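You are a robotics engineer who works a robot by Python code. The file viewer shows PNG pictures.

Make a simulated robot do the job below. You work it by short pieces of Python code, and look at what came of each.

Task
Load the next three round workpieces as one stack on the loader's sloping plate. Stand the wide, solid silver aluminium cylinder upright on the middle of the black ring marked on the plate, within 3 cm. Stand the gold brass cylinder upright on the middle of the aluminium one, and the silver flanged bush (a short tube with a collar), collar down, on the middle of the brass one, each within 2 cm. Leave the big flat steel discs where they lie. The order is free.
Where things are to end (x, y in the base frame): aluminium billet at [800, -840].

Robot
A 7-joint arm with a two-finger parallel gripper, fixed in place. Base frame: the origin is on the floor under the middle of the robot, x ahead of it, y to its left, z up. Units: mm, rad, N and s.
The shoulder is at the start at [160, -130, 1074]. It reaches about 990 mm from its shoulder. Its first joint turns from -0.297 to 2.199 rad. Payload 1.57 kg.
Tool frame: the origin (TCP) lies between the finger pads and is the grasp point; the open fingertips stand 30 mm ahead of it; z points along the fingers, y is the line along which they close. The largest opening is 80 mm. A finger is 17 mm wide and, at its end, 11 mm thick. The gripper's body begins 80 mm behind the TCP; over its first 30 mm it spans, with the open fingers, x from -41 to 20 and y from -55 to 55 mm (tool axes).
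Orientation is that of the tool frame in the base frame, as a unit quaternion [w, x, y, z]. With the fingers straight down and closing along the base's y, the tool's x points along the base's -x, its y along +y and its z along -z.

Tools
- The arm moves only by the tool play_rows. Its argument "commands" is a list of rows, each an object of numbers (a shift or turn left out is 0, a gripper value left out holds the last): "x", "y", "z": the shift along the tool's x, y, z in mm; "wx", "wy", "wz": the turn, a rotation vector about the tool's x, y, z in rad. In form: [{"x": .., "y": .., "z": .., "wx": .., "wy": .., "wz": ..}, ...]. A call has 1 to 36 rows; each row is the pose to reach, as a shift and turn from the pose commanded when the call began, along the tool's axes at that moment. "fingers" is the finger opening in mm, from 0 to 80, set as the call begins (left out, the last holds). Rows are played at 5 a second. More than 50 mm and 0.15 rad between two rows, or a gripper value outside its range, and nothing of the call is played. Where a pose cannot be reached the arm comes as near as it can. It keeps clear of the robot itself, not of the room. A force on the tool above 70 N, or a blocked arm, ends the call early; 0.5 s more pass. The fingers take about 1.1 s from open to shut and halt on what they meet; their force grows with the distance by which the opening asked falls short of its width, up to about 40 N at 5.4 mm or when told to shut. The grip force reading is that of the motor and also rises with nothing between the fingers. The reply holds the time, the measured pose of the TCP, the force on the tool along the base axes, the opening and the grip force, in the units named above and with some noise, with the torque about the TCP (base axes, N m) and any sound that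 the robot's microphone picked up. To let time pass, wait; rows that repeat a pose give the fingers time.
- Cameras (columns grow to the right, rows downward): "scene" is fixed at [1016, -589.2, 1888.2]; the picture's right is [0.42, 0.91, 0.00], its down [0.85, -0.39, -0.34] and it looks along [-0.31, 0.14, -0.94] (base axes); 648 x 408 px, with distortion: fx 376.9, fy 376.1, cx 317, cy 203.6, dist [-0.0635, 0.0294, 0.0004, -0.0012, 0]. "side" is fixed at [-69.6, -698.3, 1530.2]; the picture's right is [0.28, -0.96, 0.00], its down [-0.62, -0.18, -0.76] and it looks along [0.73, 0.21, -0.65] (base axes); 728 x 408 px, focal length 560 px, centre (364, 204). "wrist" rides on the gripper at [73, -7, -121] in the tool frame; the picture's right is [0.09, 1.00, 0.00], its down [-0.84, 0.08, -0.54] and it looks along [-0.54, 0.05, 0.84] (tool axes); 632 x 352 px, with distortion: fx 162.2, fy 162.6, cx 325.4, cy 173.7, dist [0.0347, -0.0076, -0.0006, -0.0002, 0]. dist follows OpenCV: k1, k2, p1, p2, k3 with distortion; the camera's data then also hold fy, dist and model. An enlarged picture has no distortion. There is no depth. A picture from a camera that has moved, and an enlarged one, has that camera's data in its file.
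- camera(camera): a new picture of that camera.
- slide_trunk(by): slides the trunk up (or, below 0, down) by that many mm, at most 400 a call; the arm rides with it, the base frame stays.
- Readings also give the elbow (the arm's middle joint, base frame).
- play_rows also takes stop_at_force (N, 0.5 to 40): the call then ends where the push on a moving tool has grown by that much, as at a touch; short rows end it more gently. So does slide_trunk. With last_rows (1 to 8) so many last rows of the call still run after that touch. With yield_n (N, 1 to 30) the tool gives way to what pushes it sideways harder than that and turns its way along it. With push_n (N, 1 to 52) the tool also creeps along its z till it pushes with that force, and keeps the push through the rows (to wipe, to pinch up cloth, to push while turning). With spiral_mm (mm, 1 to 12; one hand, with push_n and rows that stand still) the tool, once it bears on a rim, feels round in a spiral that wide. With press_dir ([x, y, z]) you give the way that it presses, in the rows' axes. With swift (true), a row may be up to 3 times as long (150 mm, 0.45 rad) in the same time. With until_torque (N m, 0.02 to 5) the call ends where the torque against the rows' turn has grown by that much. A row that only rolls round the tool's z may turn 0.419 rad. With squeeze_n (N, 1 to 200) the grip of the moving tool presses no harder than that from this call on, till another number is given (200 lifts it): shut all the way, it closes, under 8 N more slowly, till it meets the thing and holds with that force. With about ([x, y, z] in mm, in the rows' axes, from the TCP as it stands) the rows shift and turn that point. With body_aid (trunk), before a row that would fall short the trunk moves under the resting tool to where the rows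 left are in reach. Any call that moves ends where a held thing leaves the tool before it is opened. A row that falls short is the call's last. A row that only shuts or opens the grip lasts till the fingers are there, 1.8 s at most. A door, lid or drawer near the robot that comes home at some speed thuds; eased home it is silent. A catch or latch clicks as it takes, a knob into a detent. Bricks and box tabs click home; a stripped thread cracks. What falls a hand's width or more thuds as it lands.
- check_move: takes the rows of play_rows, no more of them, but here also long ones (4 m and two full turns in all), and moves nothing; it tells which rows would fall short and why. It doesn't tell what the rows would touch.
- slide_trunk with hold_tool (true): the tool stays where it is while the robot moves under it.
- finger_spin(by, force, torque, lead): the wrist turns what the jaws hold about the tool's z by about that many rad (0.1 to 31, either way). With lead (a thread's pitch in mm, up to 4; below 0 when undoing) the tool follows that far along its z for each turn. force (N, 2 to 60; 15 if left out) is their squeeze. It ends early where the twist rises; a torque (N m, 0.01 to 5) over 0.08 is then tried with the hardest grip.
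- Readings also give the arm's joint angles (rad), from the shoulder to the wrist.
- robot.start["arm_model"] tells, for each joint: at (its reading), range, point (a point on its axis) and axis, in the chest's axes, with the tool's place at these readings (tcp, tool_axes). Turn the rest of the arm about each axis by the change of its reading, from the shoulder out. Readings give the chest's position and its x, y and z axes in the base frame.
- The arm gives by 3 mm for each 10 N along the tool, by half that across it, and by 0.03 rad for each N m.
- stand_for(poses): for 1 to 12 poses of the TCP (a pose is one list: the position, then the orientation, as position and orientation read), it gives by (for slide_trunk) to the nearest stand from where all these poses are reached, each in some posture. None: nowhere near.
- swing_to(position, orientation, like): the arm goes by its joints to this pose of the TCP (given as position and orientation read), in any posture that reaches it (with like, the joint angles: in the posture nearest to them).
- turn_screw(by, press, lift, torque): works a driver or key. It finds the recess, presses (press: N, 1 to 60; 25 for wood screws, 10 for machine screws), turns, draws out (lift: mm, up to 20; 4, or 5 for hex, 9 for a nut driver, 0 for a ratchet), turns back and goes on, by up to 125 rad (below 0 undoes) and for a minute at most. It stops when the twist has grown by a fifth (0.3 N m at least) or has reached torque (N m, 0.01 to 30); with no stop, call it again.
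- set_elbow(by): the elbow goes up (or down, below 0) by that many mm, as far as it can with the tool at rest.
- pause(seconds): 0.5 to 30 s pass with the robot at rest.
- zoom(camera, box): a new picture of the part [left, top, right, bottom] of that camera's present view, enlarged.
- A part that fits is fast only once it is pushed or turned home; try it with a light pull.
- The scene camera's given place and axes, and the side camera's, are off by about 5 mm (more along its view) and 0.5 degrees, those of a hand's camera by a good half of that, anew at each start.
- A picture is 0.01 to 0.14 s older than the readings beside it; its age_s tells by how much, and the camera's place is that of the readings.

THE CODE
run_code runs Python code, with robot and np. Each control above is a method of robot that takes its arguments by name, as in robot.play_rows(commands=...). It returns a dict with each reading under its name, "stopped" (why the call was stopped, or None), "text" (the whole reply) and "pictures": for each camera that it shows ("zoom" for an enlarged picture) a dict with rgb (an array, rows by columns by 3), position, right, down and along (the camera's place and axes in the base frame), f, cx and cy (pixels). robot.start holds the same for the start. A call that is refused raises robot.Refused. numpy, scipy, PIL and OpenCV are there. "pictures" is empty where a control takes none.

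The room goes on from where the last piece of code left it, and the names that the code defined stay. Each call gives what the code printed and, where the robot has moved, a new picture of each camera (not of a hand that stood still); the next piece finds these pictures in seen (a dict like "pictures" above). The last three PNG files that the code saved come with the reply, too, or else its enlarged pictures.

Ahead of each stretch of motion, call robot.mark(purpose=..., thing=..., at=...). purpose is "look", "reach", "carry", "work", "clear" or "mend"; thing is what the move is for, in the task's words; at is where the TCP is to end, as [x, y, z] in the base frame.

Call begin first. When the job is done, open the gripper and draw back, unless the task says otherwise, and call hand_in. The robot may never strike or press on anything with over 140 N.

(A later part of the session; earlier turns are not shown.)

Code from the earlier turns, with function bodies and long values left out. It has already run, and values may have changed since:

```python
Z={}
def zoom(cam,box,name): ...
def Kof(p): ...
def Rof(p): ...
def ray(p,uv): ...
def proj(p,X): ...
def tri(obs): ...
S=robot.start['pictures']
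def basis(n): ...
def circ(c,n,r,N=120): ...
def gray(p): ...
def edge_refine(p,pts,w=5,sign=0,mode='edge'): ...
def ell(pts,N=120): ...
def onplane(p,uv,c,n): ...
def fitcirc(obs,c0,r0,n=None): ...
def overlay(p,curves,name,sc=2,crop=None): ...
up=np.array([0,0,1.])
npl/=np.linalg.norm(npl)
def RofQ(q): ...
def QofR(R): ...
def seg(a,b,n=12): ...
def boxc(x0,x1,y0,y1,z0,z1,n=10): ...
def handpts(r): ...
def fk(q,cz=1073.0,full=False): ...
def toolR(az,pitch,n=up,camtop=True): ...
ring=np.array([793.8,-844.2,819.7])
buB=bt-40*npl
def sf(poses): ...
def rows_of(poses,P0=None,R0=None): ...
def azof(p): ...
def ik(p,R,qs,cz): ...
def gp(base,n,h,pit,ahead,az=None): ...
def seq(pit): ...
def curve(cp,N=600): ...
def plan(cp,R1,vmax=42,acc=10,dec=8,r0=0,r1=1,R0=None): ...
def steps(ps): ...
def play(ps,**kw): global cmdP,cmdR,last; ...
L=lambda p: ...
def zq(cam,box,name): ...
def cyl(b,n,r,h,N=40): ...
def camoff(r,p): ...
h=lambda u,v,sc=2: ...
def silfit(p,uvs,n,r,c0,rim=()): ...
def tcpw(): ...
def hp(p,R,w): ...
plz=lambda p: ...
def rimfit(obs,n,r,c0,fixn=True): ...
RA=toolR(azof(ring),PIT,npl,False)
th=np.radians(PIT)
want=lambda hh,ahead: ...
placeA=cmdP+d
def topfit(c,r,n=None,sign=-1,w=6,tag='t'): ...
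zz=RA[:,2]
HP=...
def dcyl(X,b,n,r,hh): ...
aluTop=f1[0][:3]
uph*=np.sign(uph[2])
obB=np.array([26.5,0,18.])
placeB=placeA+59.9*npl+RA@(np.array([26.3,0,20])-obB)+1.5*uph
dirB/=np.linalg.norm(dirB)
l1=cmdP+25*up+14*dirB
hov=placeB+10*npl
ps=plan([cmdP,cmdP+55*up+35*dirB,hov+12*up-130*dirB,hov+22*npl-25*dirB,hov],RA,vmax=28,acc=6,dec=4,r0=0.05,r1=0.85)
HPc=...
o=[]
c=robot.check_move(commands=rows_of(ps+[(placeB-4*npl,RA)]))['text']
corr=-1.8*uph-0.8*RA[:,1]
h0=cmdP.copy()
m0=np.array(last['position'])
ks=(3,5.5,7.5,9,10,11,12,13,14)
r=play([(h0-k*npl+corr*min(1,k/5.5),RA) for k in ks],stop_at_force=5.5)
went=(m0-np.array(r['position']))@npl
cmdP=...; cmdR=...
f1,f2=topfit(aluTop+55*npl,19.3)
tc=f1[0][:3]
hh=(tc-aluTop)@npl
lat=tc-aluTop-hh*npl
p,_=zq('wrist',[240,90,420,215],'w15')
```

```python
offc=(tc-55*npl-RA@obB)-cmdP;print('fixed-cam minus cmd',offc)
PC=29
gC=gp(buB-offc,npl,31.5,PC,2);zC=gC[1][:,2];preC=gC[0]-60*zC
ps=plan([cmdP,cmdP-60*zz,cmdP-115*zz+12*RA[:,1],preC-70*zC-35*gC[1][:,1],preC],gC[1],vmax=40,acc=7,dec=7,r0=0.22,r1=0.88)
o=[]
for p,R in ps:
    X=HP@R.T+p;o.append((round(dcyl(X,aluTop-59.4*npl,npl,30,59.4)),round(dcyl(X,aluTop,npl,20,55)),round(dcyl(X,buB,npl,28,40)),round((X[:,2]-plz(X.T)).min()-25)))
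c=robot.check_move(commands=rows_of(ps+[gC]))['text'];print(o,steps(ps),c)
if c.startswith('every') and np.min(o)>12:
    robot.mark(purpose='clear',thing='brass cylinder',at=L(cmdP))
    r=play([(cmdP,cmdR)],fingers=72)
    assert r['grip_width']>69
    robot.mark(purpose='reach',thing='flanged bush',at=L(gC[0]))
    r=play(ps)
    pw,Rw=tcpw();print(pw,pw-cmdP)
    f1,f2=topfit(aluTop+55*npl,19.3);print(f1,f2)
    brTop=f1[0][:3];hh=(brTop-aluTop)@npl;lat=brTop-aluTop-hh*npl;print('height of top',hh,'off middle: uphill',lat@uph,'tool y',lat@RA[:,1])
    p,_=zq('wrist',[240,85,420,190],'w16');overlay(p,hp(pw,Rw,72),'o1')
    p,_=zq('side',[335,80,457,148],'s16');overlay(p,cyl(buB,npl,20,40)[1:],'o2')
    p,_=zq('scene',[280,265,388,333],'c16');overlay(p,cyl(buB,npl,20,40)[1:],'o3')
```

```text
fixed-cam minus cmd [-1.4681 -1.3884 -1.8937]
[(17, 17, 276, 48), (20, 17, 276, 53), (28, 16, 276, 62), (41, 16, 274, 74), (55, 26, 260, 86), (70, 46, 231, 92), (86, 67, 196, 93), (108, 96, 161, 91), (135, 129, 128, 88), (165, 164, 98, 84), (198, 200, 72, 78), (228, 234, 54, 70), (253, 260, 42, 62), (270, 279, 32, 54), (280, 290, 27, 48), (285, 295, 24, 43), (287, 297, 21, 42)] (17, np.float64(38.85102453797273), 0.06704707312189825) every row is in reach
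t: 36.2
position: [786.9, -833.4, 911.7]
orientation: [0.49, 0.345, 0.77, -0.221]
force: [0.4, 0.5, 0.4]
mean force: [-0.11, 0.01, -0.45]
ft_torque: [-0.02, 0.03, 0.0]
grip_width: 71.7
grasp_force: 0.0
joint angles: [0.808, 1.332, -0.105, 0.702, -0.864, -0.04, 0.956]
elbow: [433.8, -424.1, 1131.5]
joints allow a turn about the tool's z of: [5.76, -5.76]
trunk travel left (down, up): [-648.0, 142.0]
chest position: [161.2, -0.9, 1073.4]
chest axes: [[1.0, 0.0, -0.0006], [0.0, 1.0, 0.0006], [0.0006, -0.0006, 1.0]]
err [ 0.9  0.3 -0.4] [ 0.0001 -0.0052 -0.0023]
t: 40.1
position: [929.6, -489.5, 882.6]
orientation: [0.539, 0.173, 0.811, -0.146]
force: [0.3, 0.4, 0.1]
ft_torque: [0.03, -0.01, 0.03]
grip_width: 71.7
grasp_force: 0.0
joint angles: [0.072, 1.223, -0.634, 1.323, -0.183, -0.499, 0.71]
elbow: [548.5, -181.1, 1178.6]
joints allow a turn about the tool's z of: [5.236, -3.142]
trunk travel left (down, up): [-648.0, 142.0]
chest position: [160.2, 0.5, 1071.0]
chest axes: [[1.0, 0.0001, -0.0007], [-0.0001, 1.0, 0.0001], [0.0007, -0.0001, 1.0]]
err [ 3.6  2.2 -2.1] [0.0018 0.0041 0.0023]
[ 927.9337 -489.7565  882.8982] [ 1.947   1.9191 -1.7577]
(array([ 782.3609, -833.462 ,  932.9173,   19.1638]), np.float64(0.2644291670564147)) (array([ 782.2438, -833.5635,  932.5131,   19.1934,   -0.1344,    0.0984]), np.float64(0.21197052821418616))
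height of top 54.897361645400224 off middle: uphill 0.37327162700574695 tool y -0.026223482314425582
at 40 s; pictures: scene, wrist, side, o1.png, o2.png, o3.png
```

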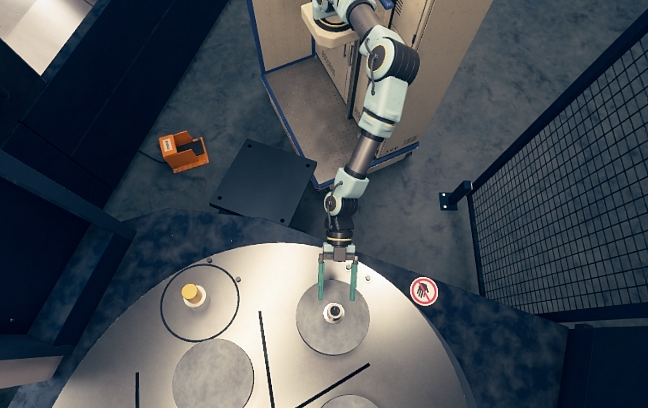

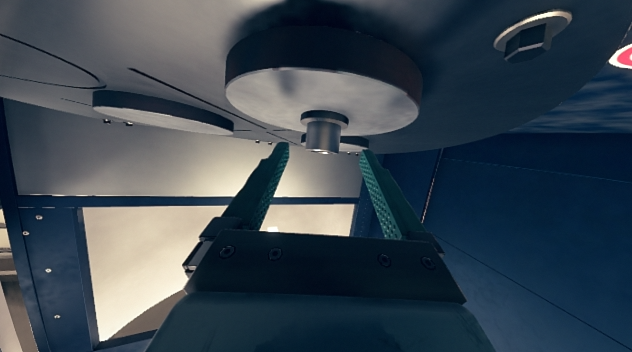

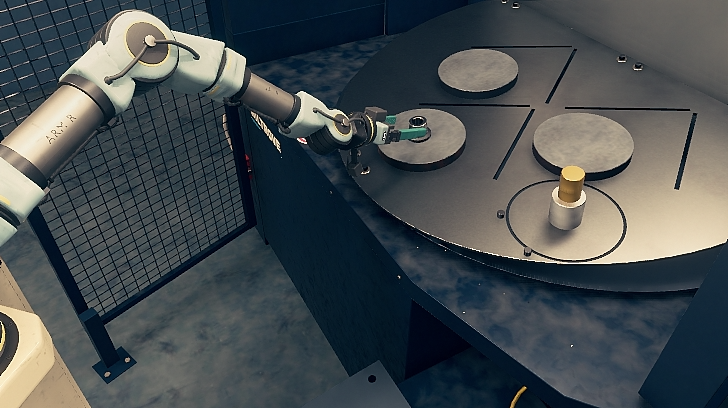

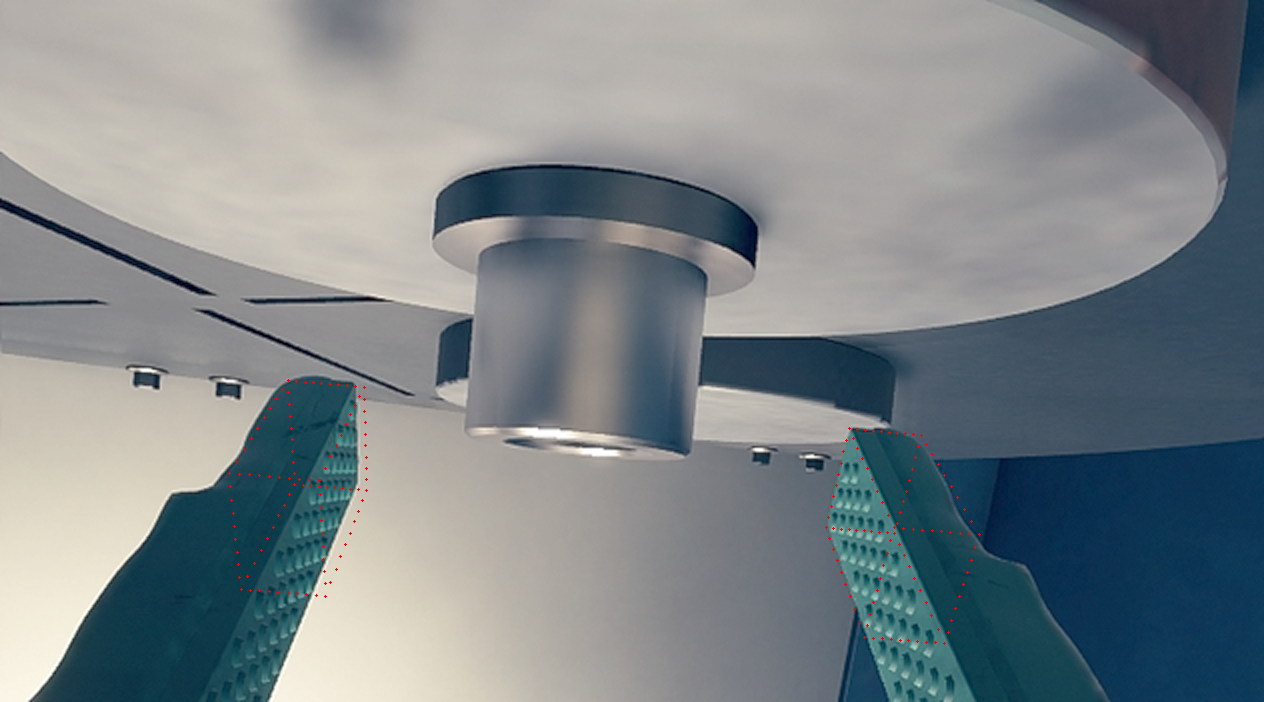

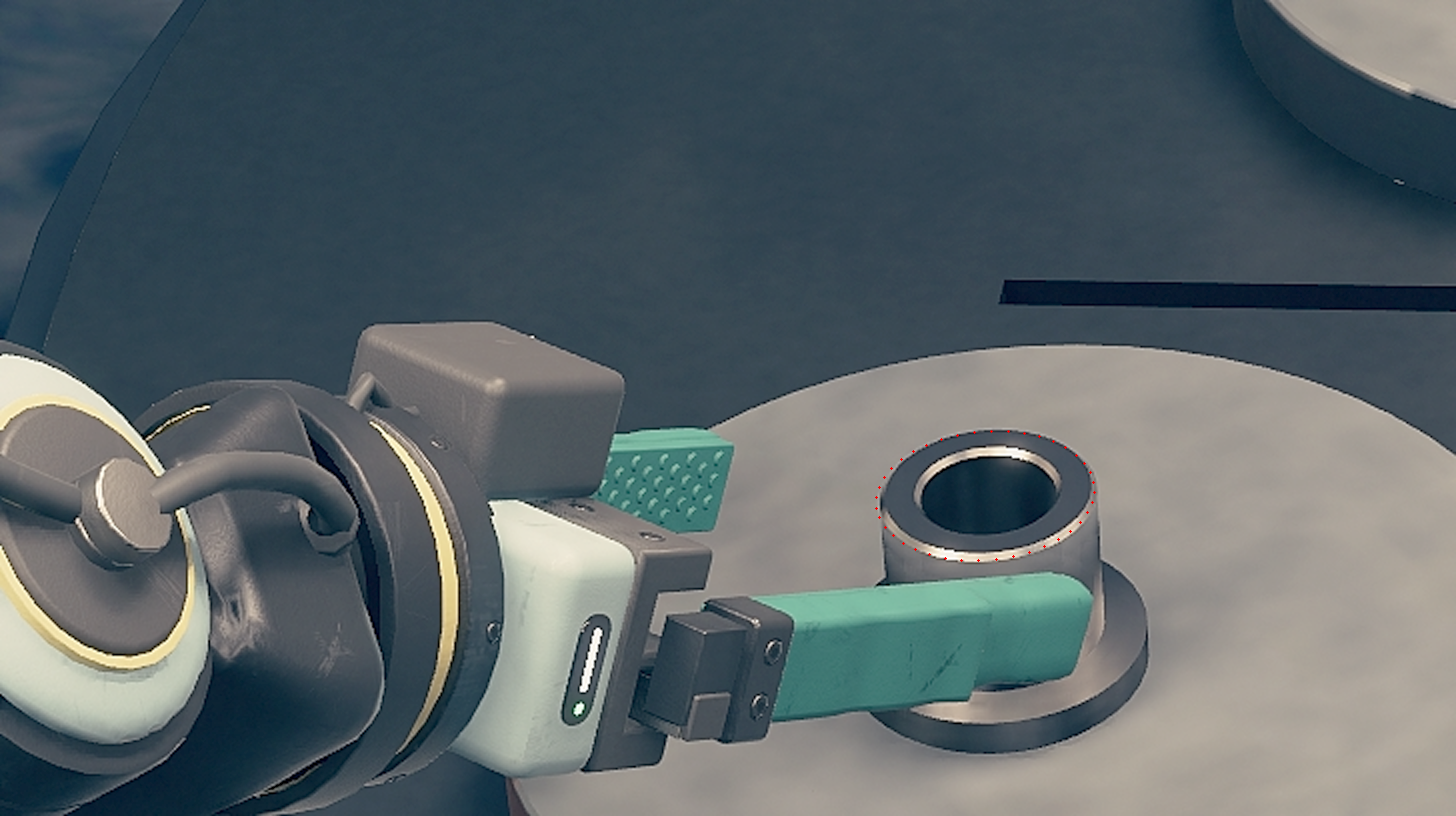

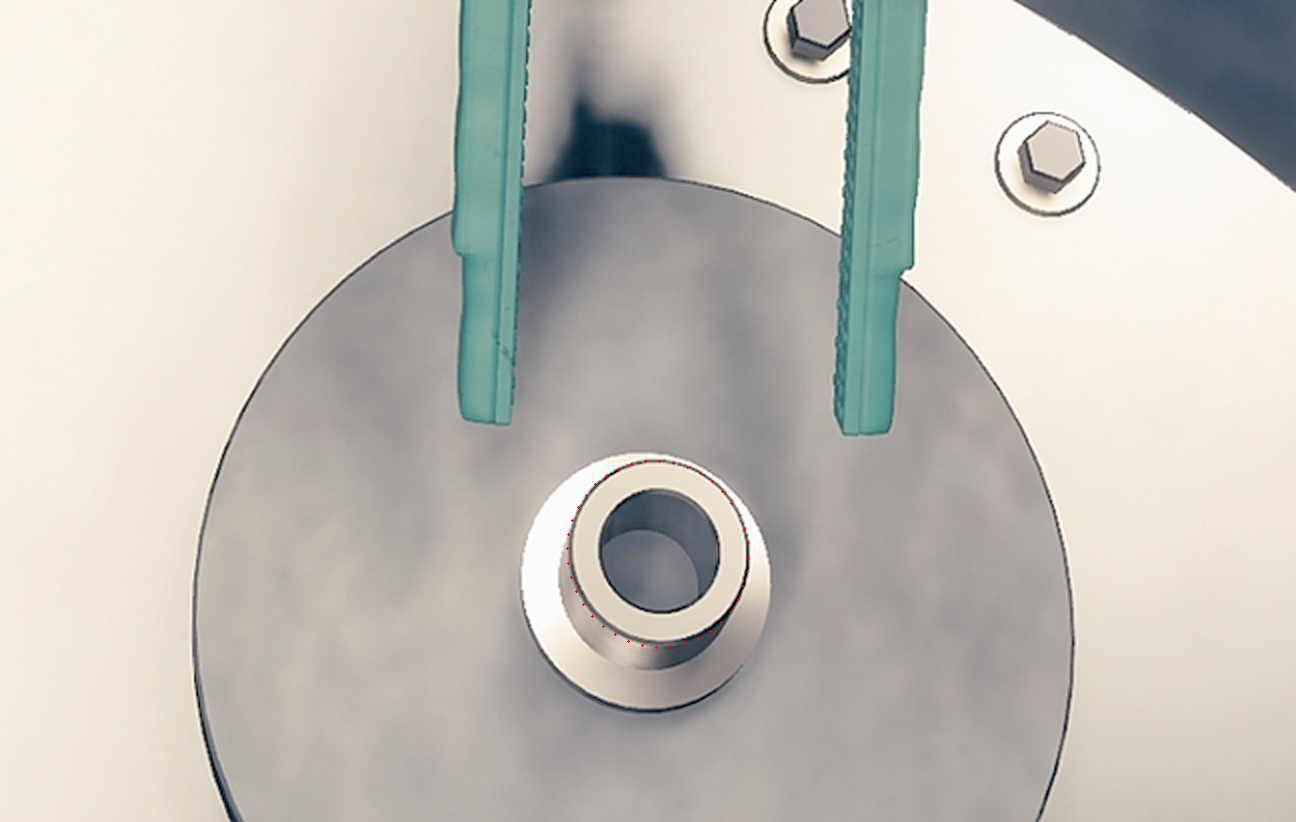

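```python
a=tri([(Z['s16'],h(734,446)),(Z['c16'],h(843,435))]);b=tri([(Z['s16'],h(1052,572)),(Z['c16'],h(511,424))])
print(a,b,Rw.T@(a[0]-pw),Rw.T@(b[0]-pw))
tcp_fc=(a[0]+b[0])/2-Rw@[-8.5,0,30];m1=Rw.T@(buB-tcp_fc);print('fixed',m1,tcp_fc-cmdP)
xc,e=silfit(Z['w16'],[h(477,265),h(466,420),h(707,290),h(692,445)],npl,19.9,buB,[(h(580,430),39)]);m2=Rw.T@(xc-pw);print('wrist tube',m2,e)
xc2,e=silfit(Z['w16'],[h(435,205),h(433,235),h(758,235),h(756,262)],npl,27.9,buB,[(h(600,167),0.3),(h(600,219),8)]);print('wrist collar',Rw.T@(xc2-pw),e)
tc_=np.radians(PC);wantC=np.array([31.5*np.cos(tc_),0,2+31.5*np.sin(tc_)]);print(wantC)
```

```text
(array([ 969.9, -471.5,  872.8]), array([0.6, 0.6])) (array([ 937.5, -537.3,  877.3]), array([0.7, 0.7])) [-3.4591 35.3087 30.6231] [ -4.2135 -38.1682  30.1442]
fixed [23.3949 -2.9413 75.6819] [-0.0413  1.0579 -6.1448]
wrist tube [28.2451 -3.502  75.9926] [-0.0166 -0.0114  0.1963 -0.1718  0.0504]
wrist collar [24.6458 -3.295  74.6693] [ 0.0083 -0.     -0.0066  0.0458  0.1273  0.1436]
[27.5505  0.     17.2715]
at 40 s; pictures: none, as the robot has not moved
```

```python
tgt=cmdP+cmdR@[-3.5,-3.0,57.5]
ps=plan([cmdP,cmdP+cmdR@[-3.5,-3,22],tgt],cmdR,vmax=20,acc=7,dec=4)
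robot.mark(purpose='reach',thing='flanged bush',at=L(tgt))
r=play(ps,fingers=62)
pw,Rw=tcpw();m=Rw.T@(xc2-pw);print(pw,pw-cmdP,m)
p,_=zq('wrist',[240,90,420,215],'w17');overlay(p,cyl(xc2,npl,27.9,8.8)+cyl(xc2,npl,19.9,40)[1:],'o1')
p,_=zq('side',[355,85,477,153],'s17');overlay(p,[],'o2')
p,_=zq('scene',[280,275,388,343],'c17');overlay(p,[],'o3')
```

```text
t: 41.9
position: [975.0, -518.5, 864.6]
orientation: [0.538, 0.174, 0.812, -0.147]
force: [-0.6, -0.1, 0.2]
ft_torque: [0.01, 0.05, -0.01]
grip_width: 61.3
grasp_force: 0.0
joint angles: [0.185, 1.346, -0.569, 1.0, -0.244, -0.339, 0.742]
elbow: [550.8, -223.5, 1128.1]
joints allow a turn about the tool's z of: [5.236, -3.491]
trunk travel left (down, up): [-648.0, 142.0]
chest position: [160.2, 0.4, 1071.0]
chest axes: [[1.0, 0.0, -0.0007], [0.0, 1.0, 0.0001], [0.0007, -0.0001, 1.0]]
err [ 1.6  0.6 -2. ] [0.0046 0.0067 0.0022]
[ 973.8112 -517.6475  865.1036] [ 0.3665  1.4294 -1.541 ] [28.1586  0.774  18.3734]
at 42 s; pictures: scene, wrist, side, o1.png, o2.png, o3.png
```

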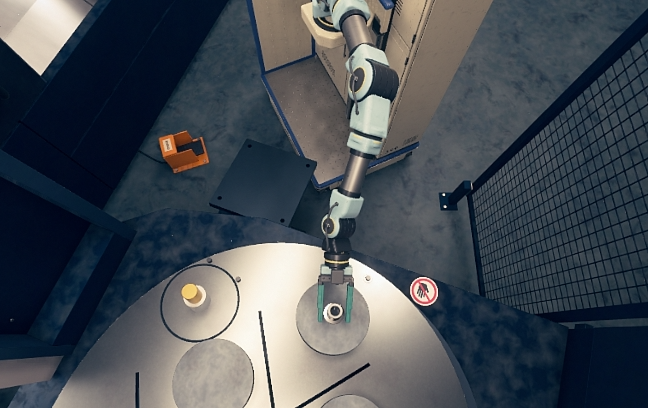

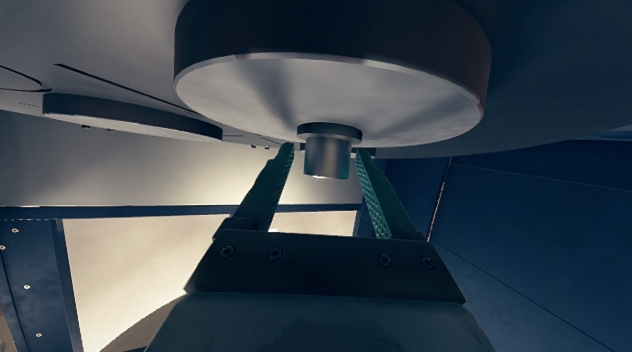

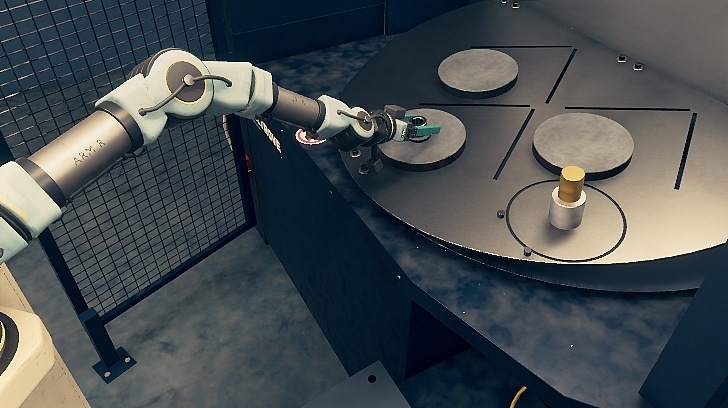

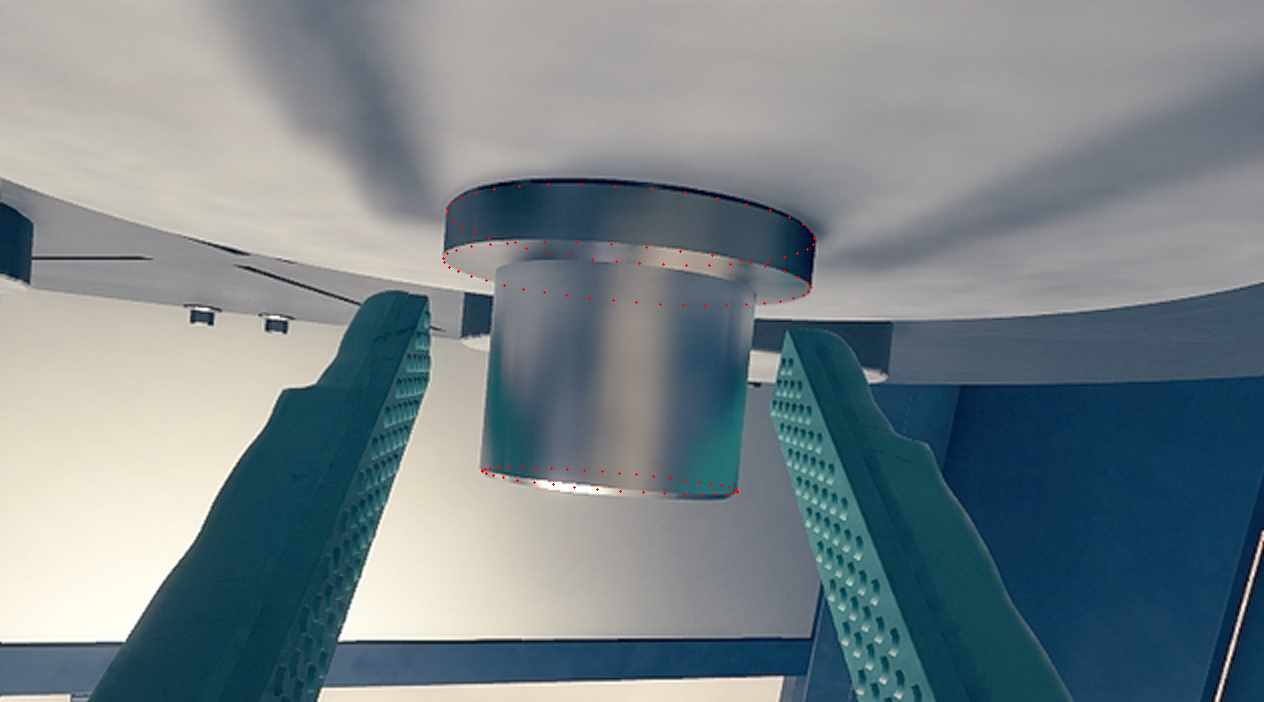

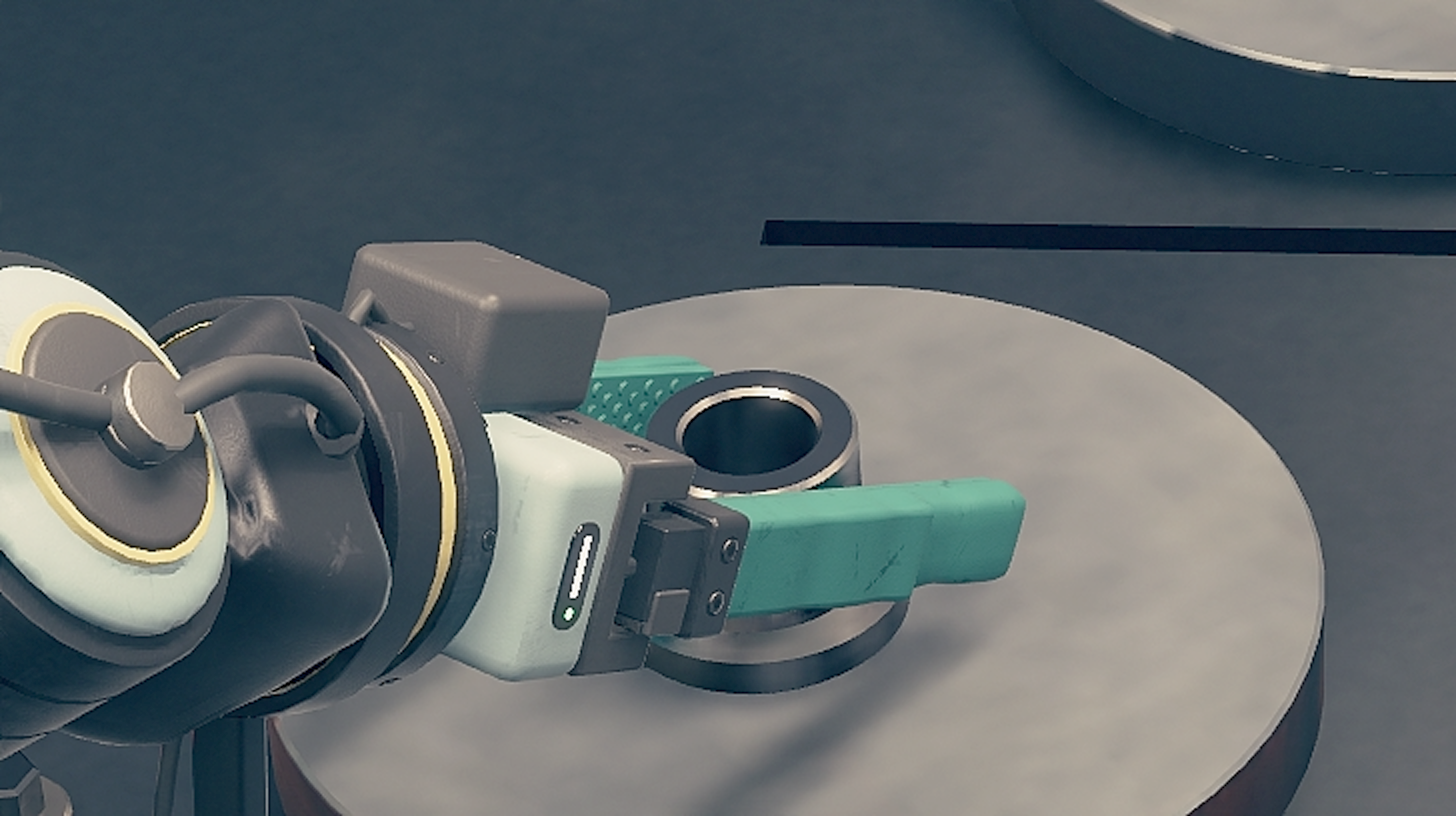

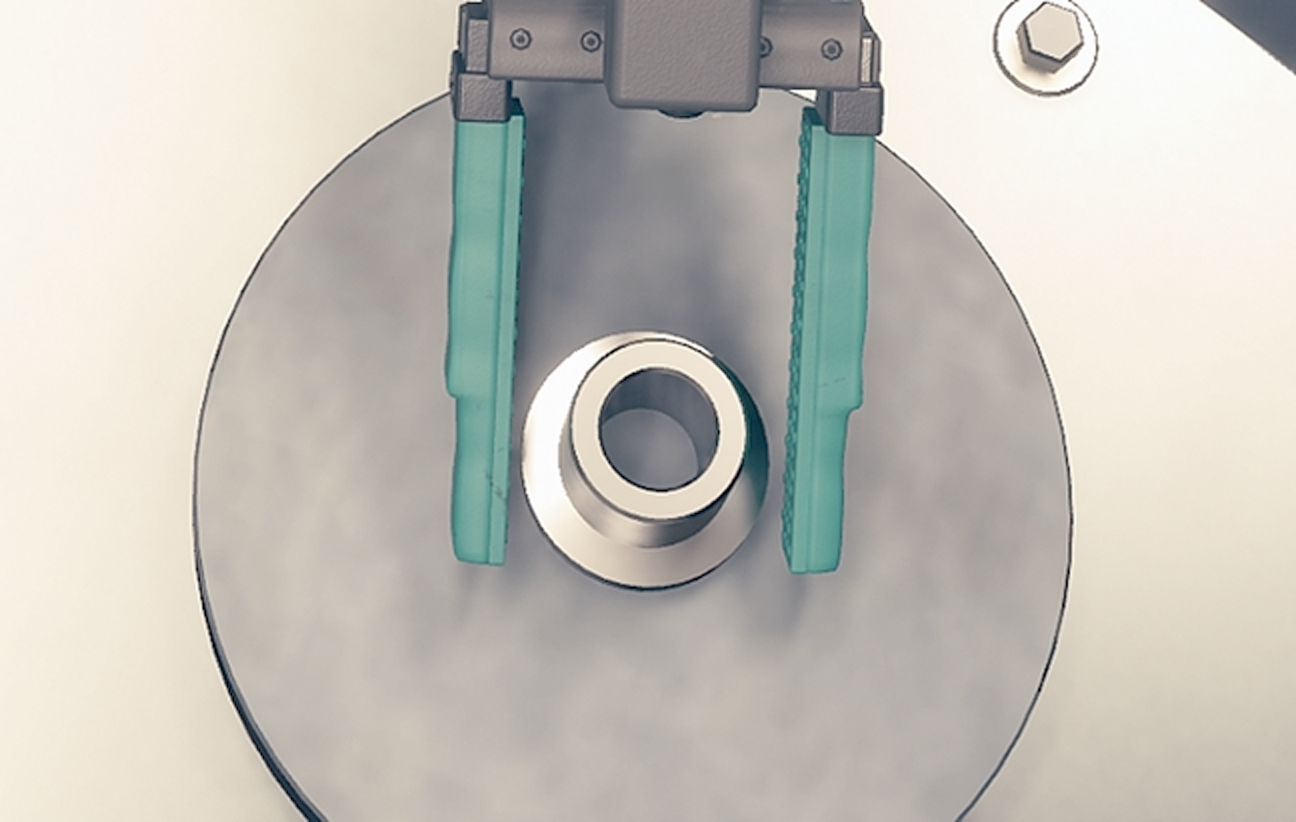

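```python
r=play([(cmdP,cmdR)],fingers=0)
p,_=zq('wrist',[240,90,420,215],'w18');overlay(p,[],'o1')
assert 37<r['grip_width']<42
obC=np.array([27.8,0,18.6]);RC=toolR(azof(ring),PC,npl,False)
placeC=brTop+1.5*uph-RC@obC-offc
dirC=(placeC-cmdP)*[1,1,0];dirC/=np.linalg.norm(dirC)
ps=plan([cmdP,cmdP+12*npl,cmdP+24*npl+10*dirC],cmdR,vmax=14,acc=5,dec=5)
robot.mark(purpose='carry',thing='flanged bush',at=L(placeC))
r=play(ps)
p,_=zq('wrist',[240,90,420,215],'w19');overlay(p,[],'o2')
```

```text
t: 42.6
position: [975.4, -517.8, 864.8]
orientation: [0.541, 0.172, 0.81, -0.148]
force: [-1.0, -0.4, 0.2]
mean force: [-0.36, 0.0, 0.27]
ft_torque: [0.07, -0.03, 0.03]
grip_width: 36.8
grasp_force: 39.8
joint angles: [0.18, 1.349, -0.579, 1.004, -0.23, -0.347, 0.737]
elbow: [550.5, -222.8, 1130.6]
joints allow a turn about the tool's z of: [5.236, -3.491]
trunk travel left (down, up): [-648.0, 142.0]
chest position: [160.1, 0.5, 1071.0]
chest axes: [[1.0, 0.0, -0.0007], [0.0, 1.0, 0.0001], [0.0007, -0.0001, 1.0]]
err [ 2.   1.3 -1.8] [ 0.0036 -0.0013 -0.0005]
Traceback (most recent call last):
  File "code34", line 4, in <module>
    assert 37<r['grip_width']<42
           ^^^^^^^^^^^^^^^^^^^^^
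AssertionError
at 43 s; pictures: scene, wrist, side, o1.png
```

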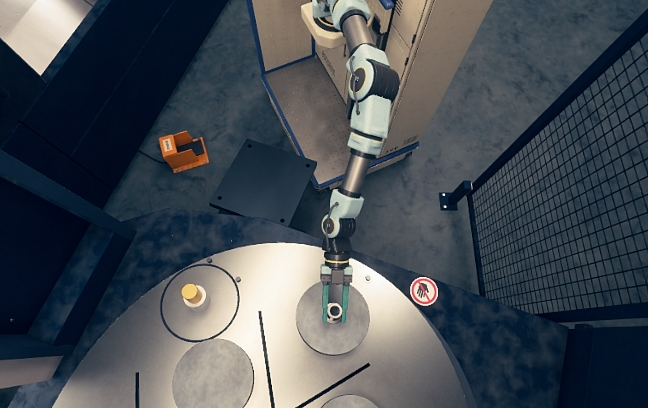

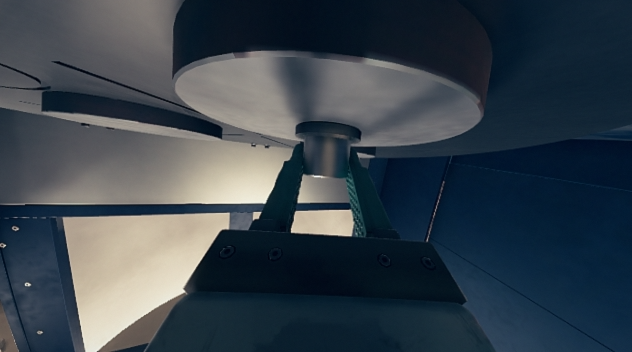

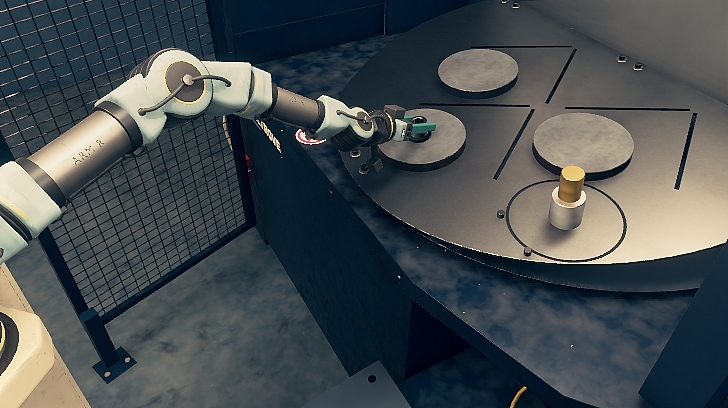

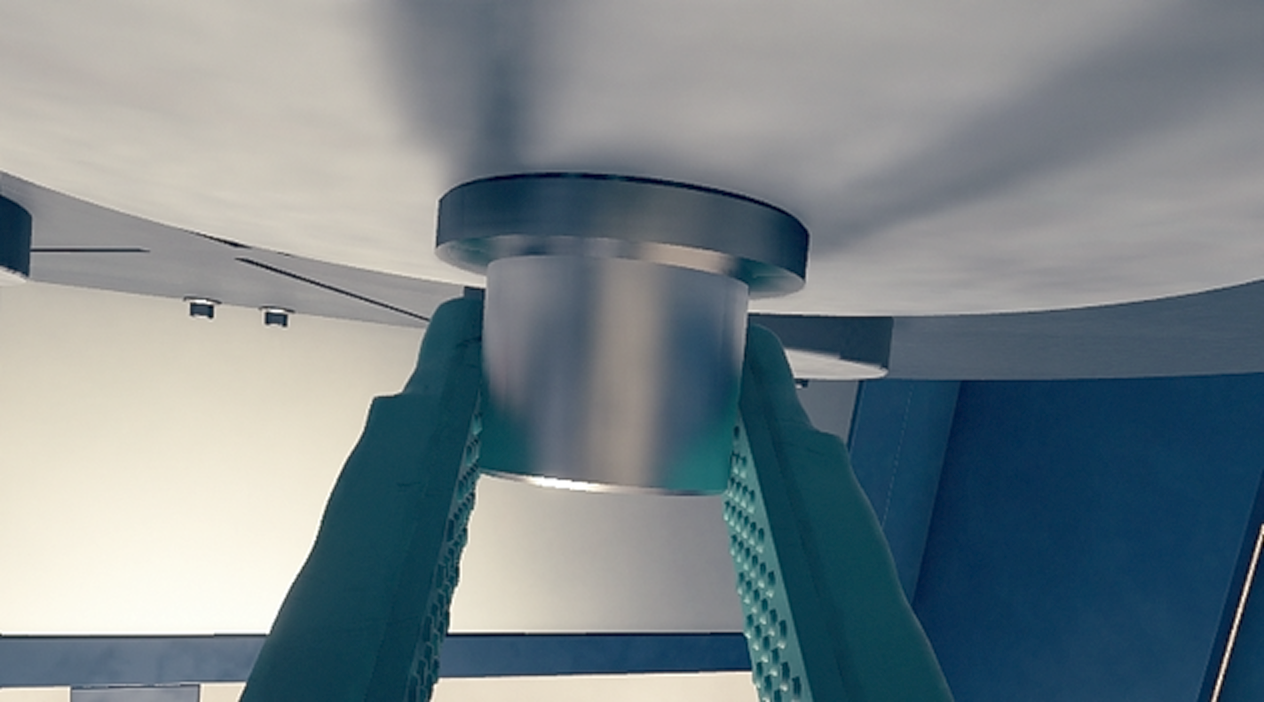

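```python
obC=np.array([28.2,0,18.6]);RC=toolR(azof(ring),PC,npl,False)
placeC=brTop+1.5*uph-RC@obC-offc
dirC=(placeC-cmdP)*[1,1,0];dirC/=np.linalg.norm(dirC)
ps=plan([cmdP,cmdP+11*npl,cmdP+22*npl+10*dirC],cmdR,vmax=14,acc=5,dec=5)
robot.mark(purpose='carry',thing='flanged bush',at=L(placeC))
r=play(ps)
p,_=zq('wrist',[240,90,420,215],'w19');overlay(p,[],'o2')
```

```text
t: 43.9
position: [968.2, -525.1, 887.0]
orientation: [0.54, 0.172, 0.81, -0.149]
force: [-1.3, -0.2, -2.5]
ft_torque: [0.04, 0.04, 0.0]
grip_width: 36.8
grasp_force: 40.3
joint angles: [0.194, 1.293, -0.553, 1.051, -0.281, -0.353, 0.738]
elbow: [541.1, -227.4, 1150.1]
joints allow a turn about the tool's z of: [5.236, -3.665]
trunk travel left (down, up): [-648.0, 142.0]
chest position: [160.3, 0.4, 1070.9]
chest axes: [[1.0, 0.0, -0.0008], [0.0, 1.0, 0.0002], [0.0008, -0.0002, 1.0]]
err [ 2.   0.2 -1.4] [ 0.0055  0.     -0.0019]
at 44 s; pictures: scene, wrist, side, o2.png
```

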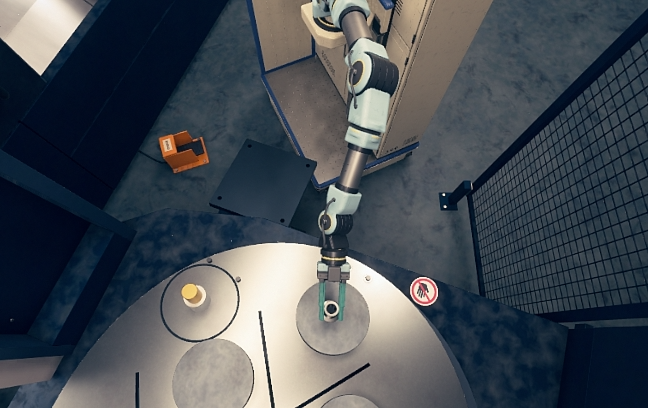

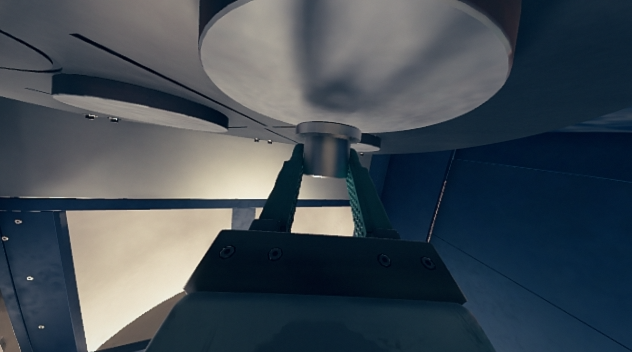

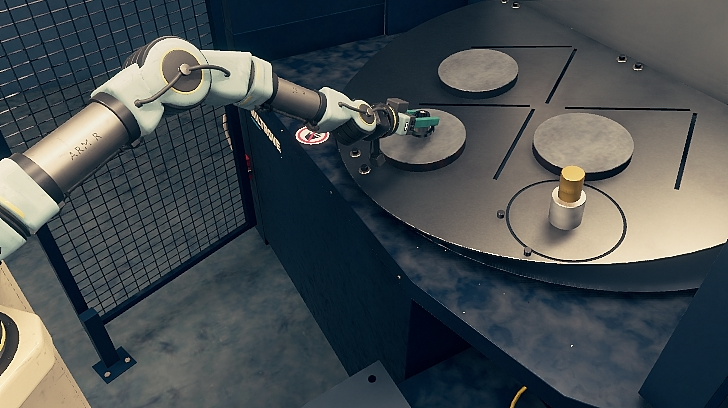

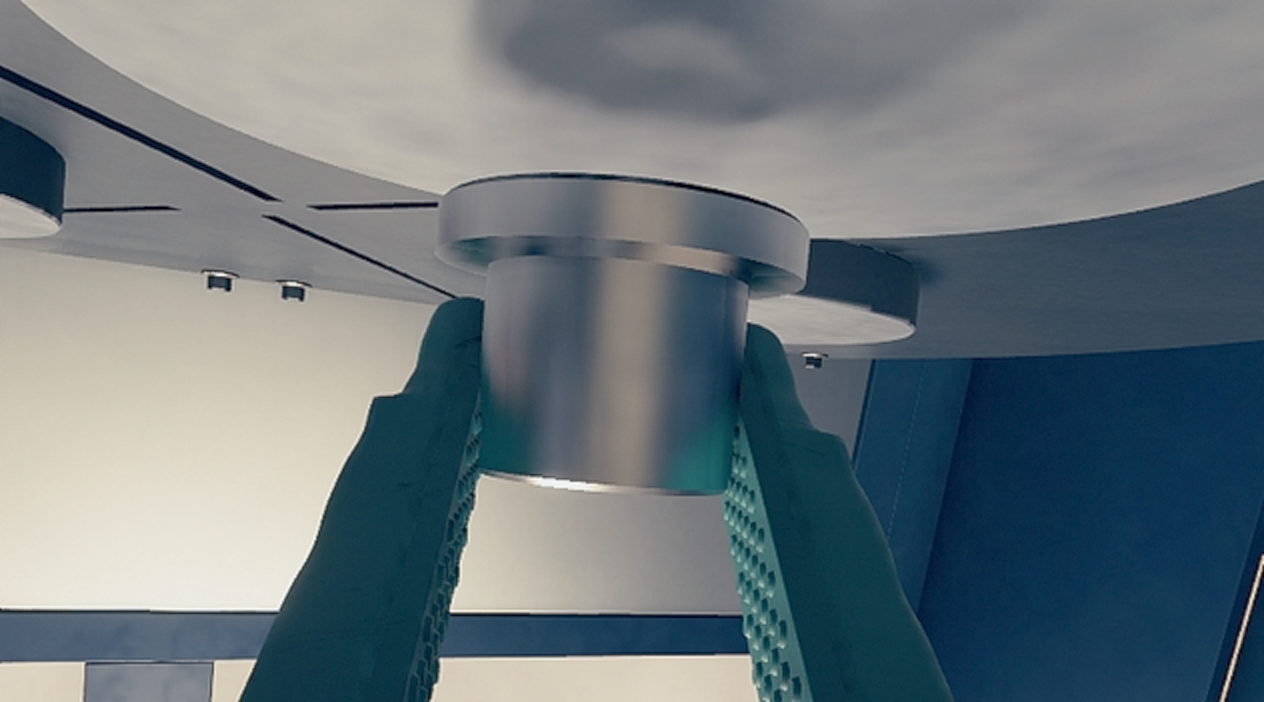

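```python
hov=placeC+11*npl
ps=plan([cmdP,cmdP+35*up+50*dirC,hov+12*up-140*dirC,hov+24*npl-28*dirC,hov],RC,vmax=30,acc=6,dec=4,r0=0.0,r1=0.92)
HPc=np.vstack([boxc(-8.5,8.5,19,34,-80,30,23),boxc(-8.5,8.5,-34,-19,-80,30,23),boxc(-41,20,-55,55,-110,-80),boxc(60,95,-23,9,-162,-130),[[82,-22,-117],[82,8,-117]]]+[circ(obC,[np.cos(tc_),0,np.sin(tc_)],rr,24) for rr in (28,14)])
o=[]
for p,R in ps:
    X=HPc@R.T+p+offc;o.append((round(dcyl(X,aluTop,npl,20,55)),round((X[:,2]-plz(X.T)).min()-25)))
c=robot.check_move(commands=rows_of(ps+[(placeC-4*npl,RC)]))['text'];print(o,steps(ps),c)
if c.startswith('every') and np.min(o)>8:
    r=play(ps)
    pw,Rw=tcpw();print(pw,pw-cmdP)
    est=brTop+11*npl+1.5*uph
    cu=cyl(est,npl,27.9,8.8)+cyl(est,npl,19.9,40)[1:]
    u,v=proj(S['scene'],est)[0];p,_=zq('scene',[int(u-54),int(v-34),int(u+54),int(v+34)],'c20');overlay(p,cu[2:],'o1')
    u,v=proj(S['side'],est)[0];p,_=zq('side',[int(u-70),int(v-39),int(u+70),int(v+39)],'s20');overlay(p,cu,'o2')
    p,_=zq('wrist',[240,70,420,195],'w20');overlay(p,[],'o3')
```

```text
[(283, 27), (276, 31), (264, 39), (249, 48), (229, 59), (208, 71), (182, 81), (154, 90), (126, 99), (99, 106), (74, 113), (52, 117), (35, 119), (28, 119), (25, 116), (21, 111), (16, 107), (12, 103), (11, 102)] (19, np.float64(29.645919185170413), 0.04200260749622906) every row is in reach
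t: 48.2
position: [781.1, -826.7, 979.2]
orientation: [0.513, 0.339, 0.753, -0.234]
force: [0.1, 0.0, -2.7]
ft_torque: [0.01, 0.01, 0.0]
grip_width: 36.8
grasp_force: 40.1
joint angles: [0.737, 1.192, -0.267, 0.867, -0.637, -0.136, 0.864]
elbow: [436.2, -399.1, 1187.3]
joints allow a turn about the tool's z of: [5.76, -5.76]
trunk travel left (down, up): [-648.0, 142.0]
chest position: [159.9, -0.3, 1072.2]
chest axes: [[1.0, -0.0001, -0.0007], [0.0001, 1.0, 0.0006], [0.0007, -0.0006, 1.0]]
err [2.  0.1 0.3] [ 0.0057  0.0009 -0.0026]
[ 780.5271 -826.2184  978.3512] [ 1.3912  0.5618 -0.5915]
at 48 s; pictures: scene, wrist, side, o1.png, o2.png, o3.png
```

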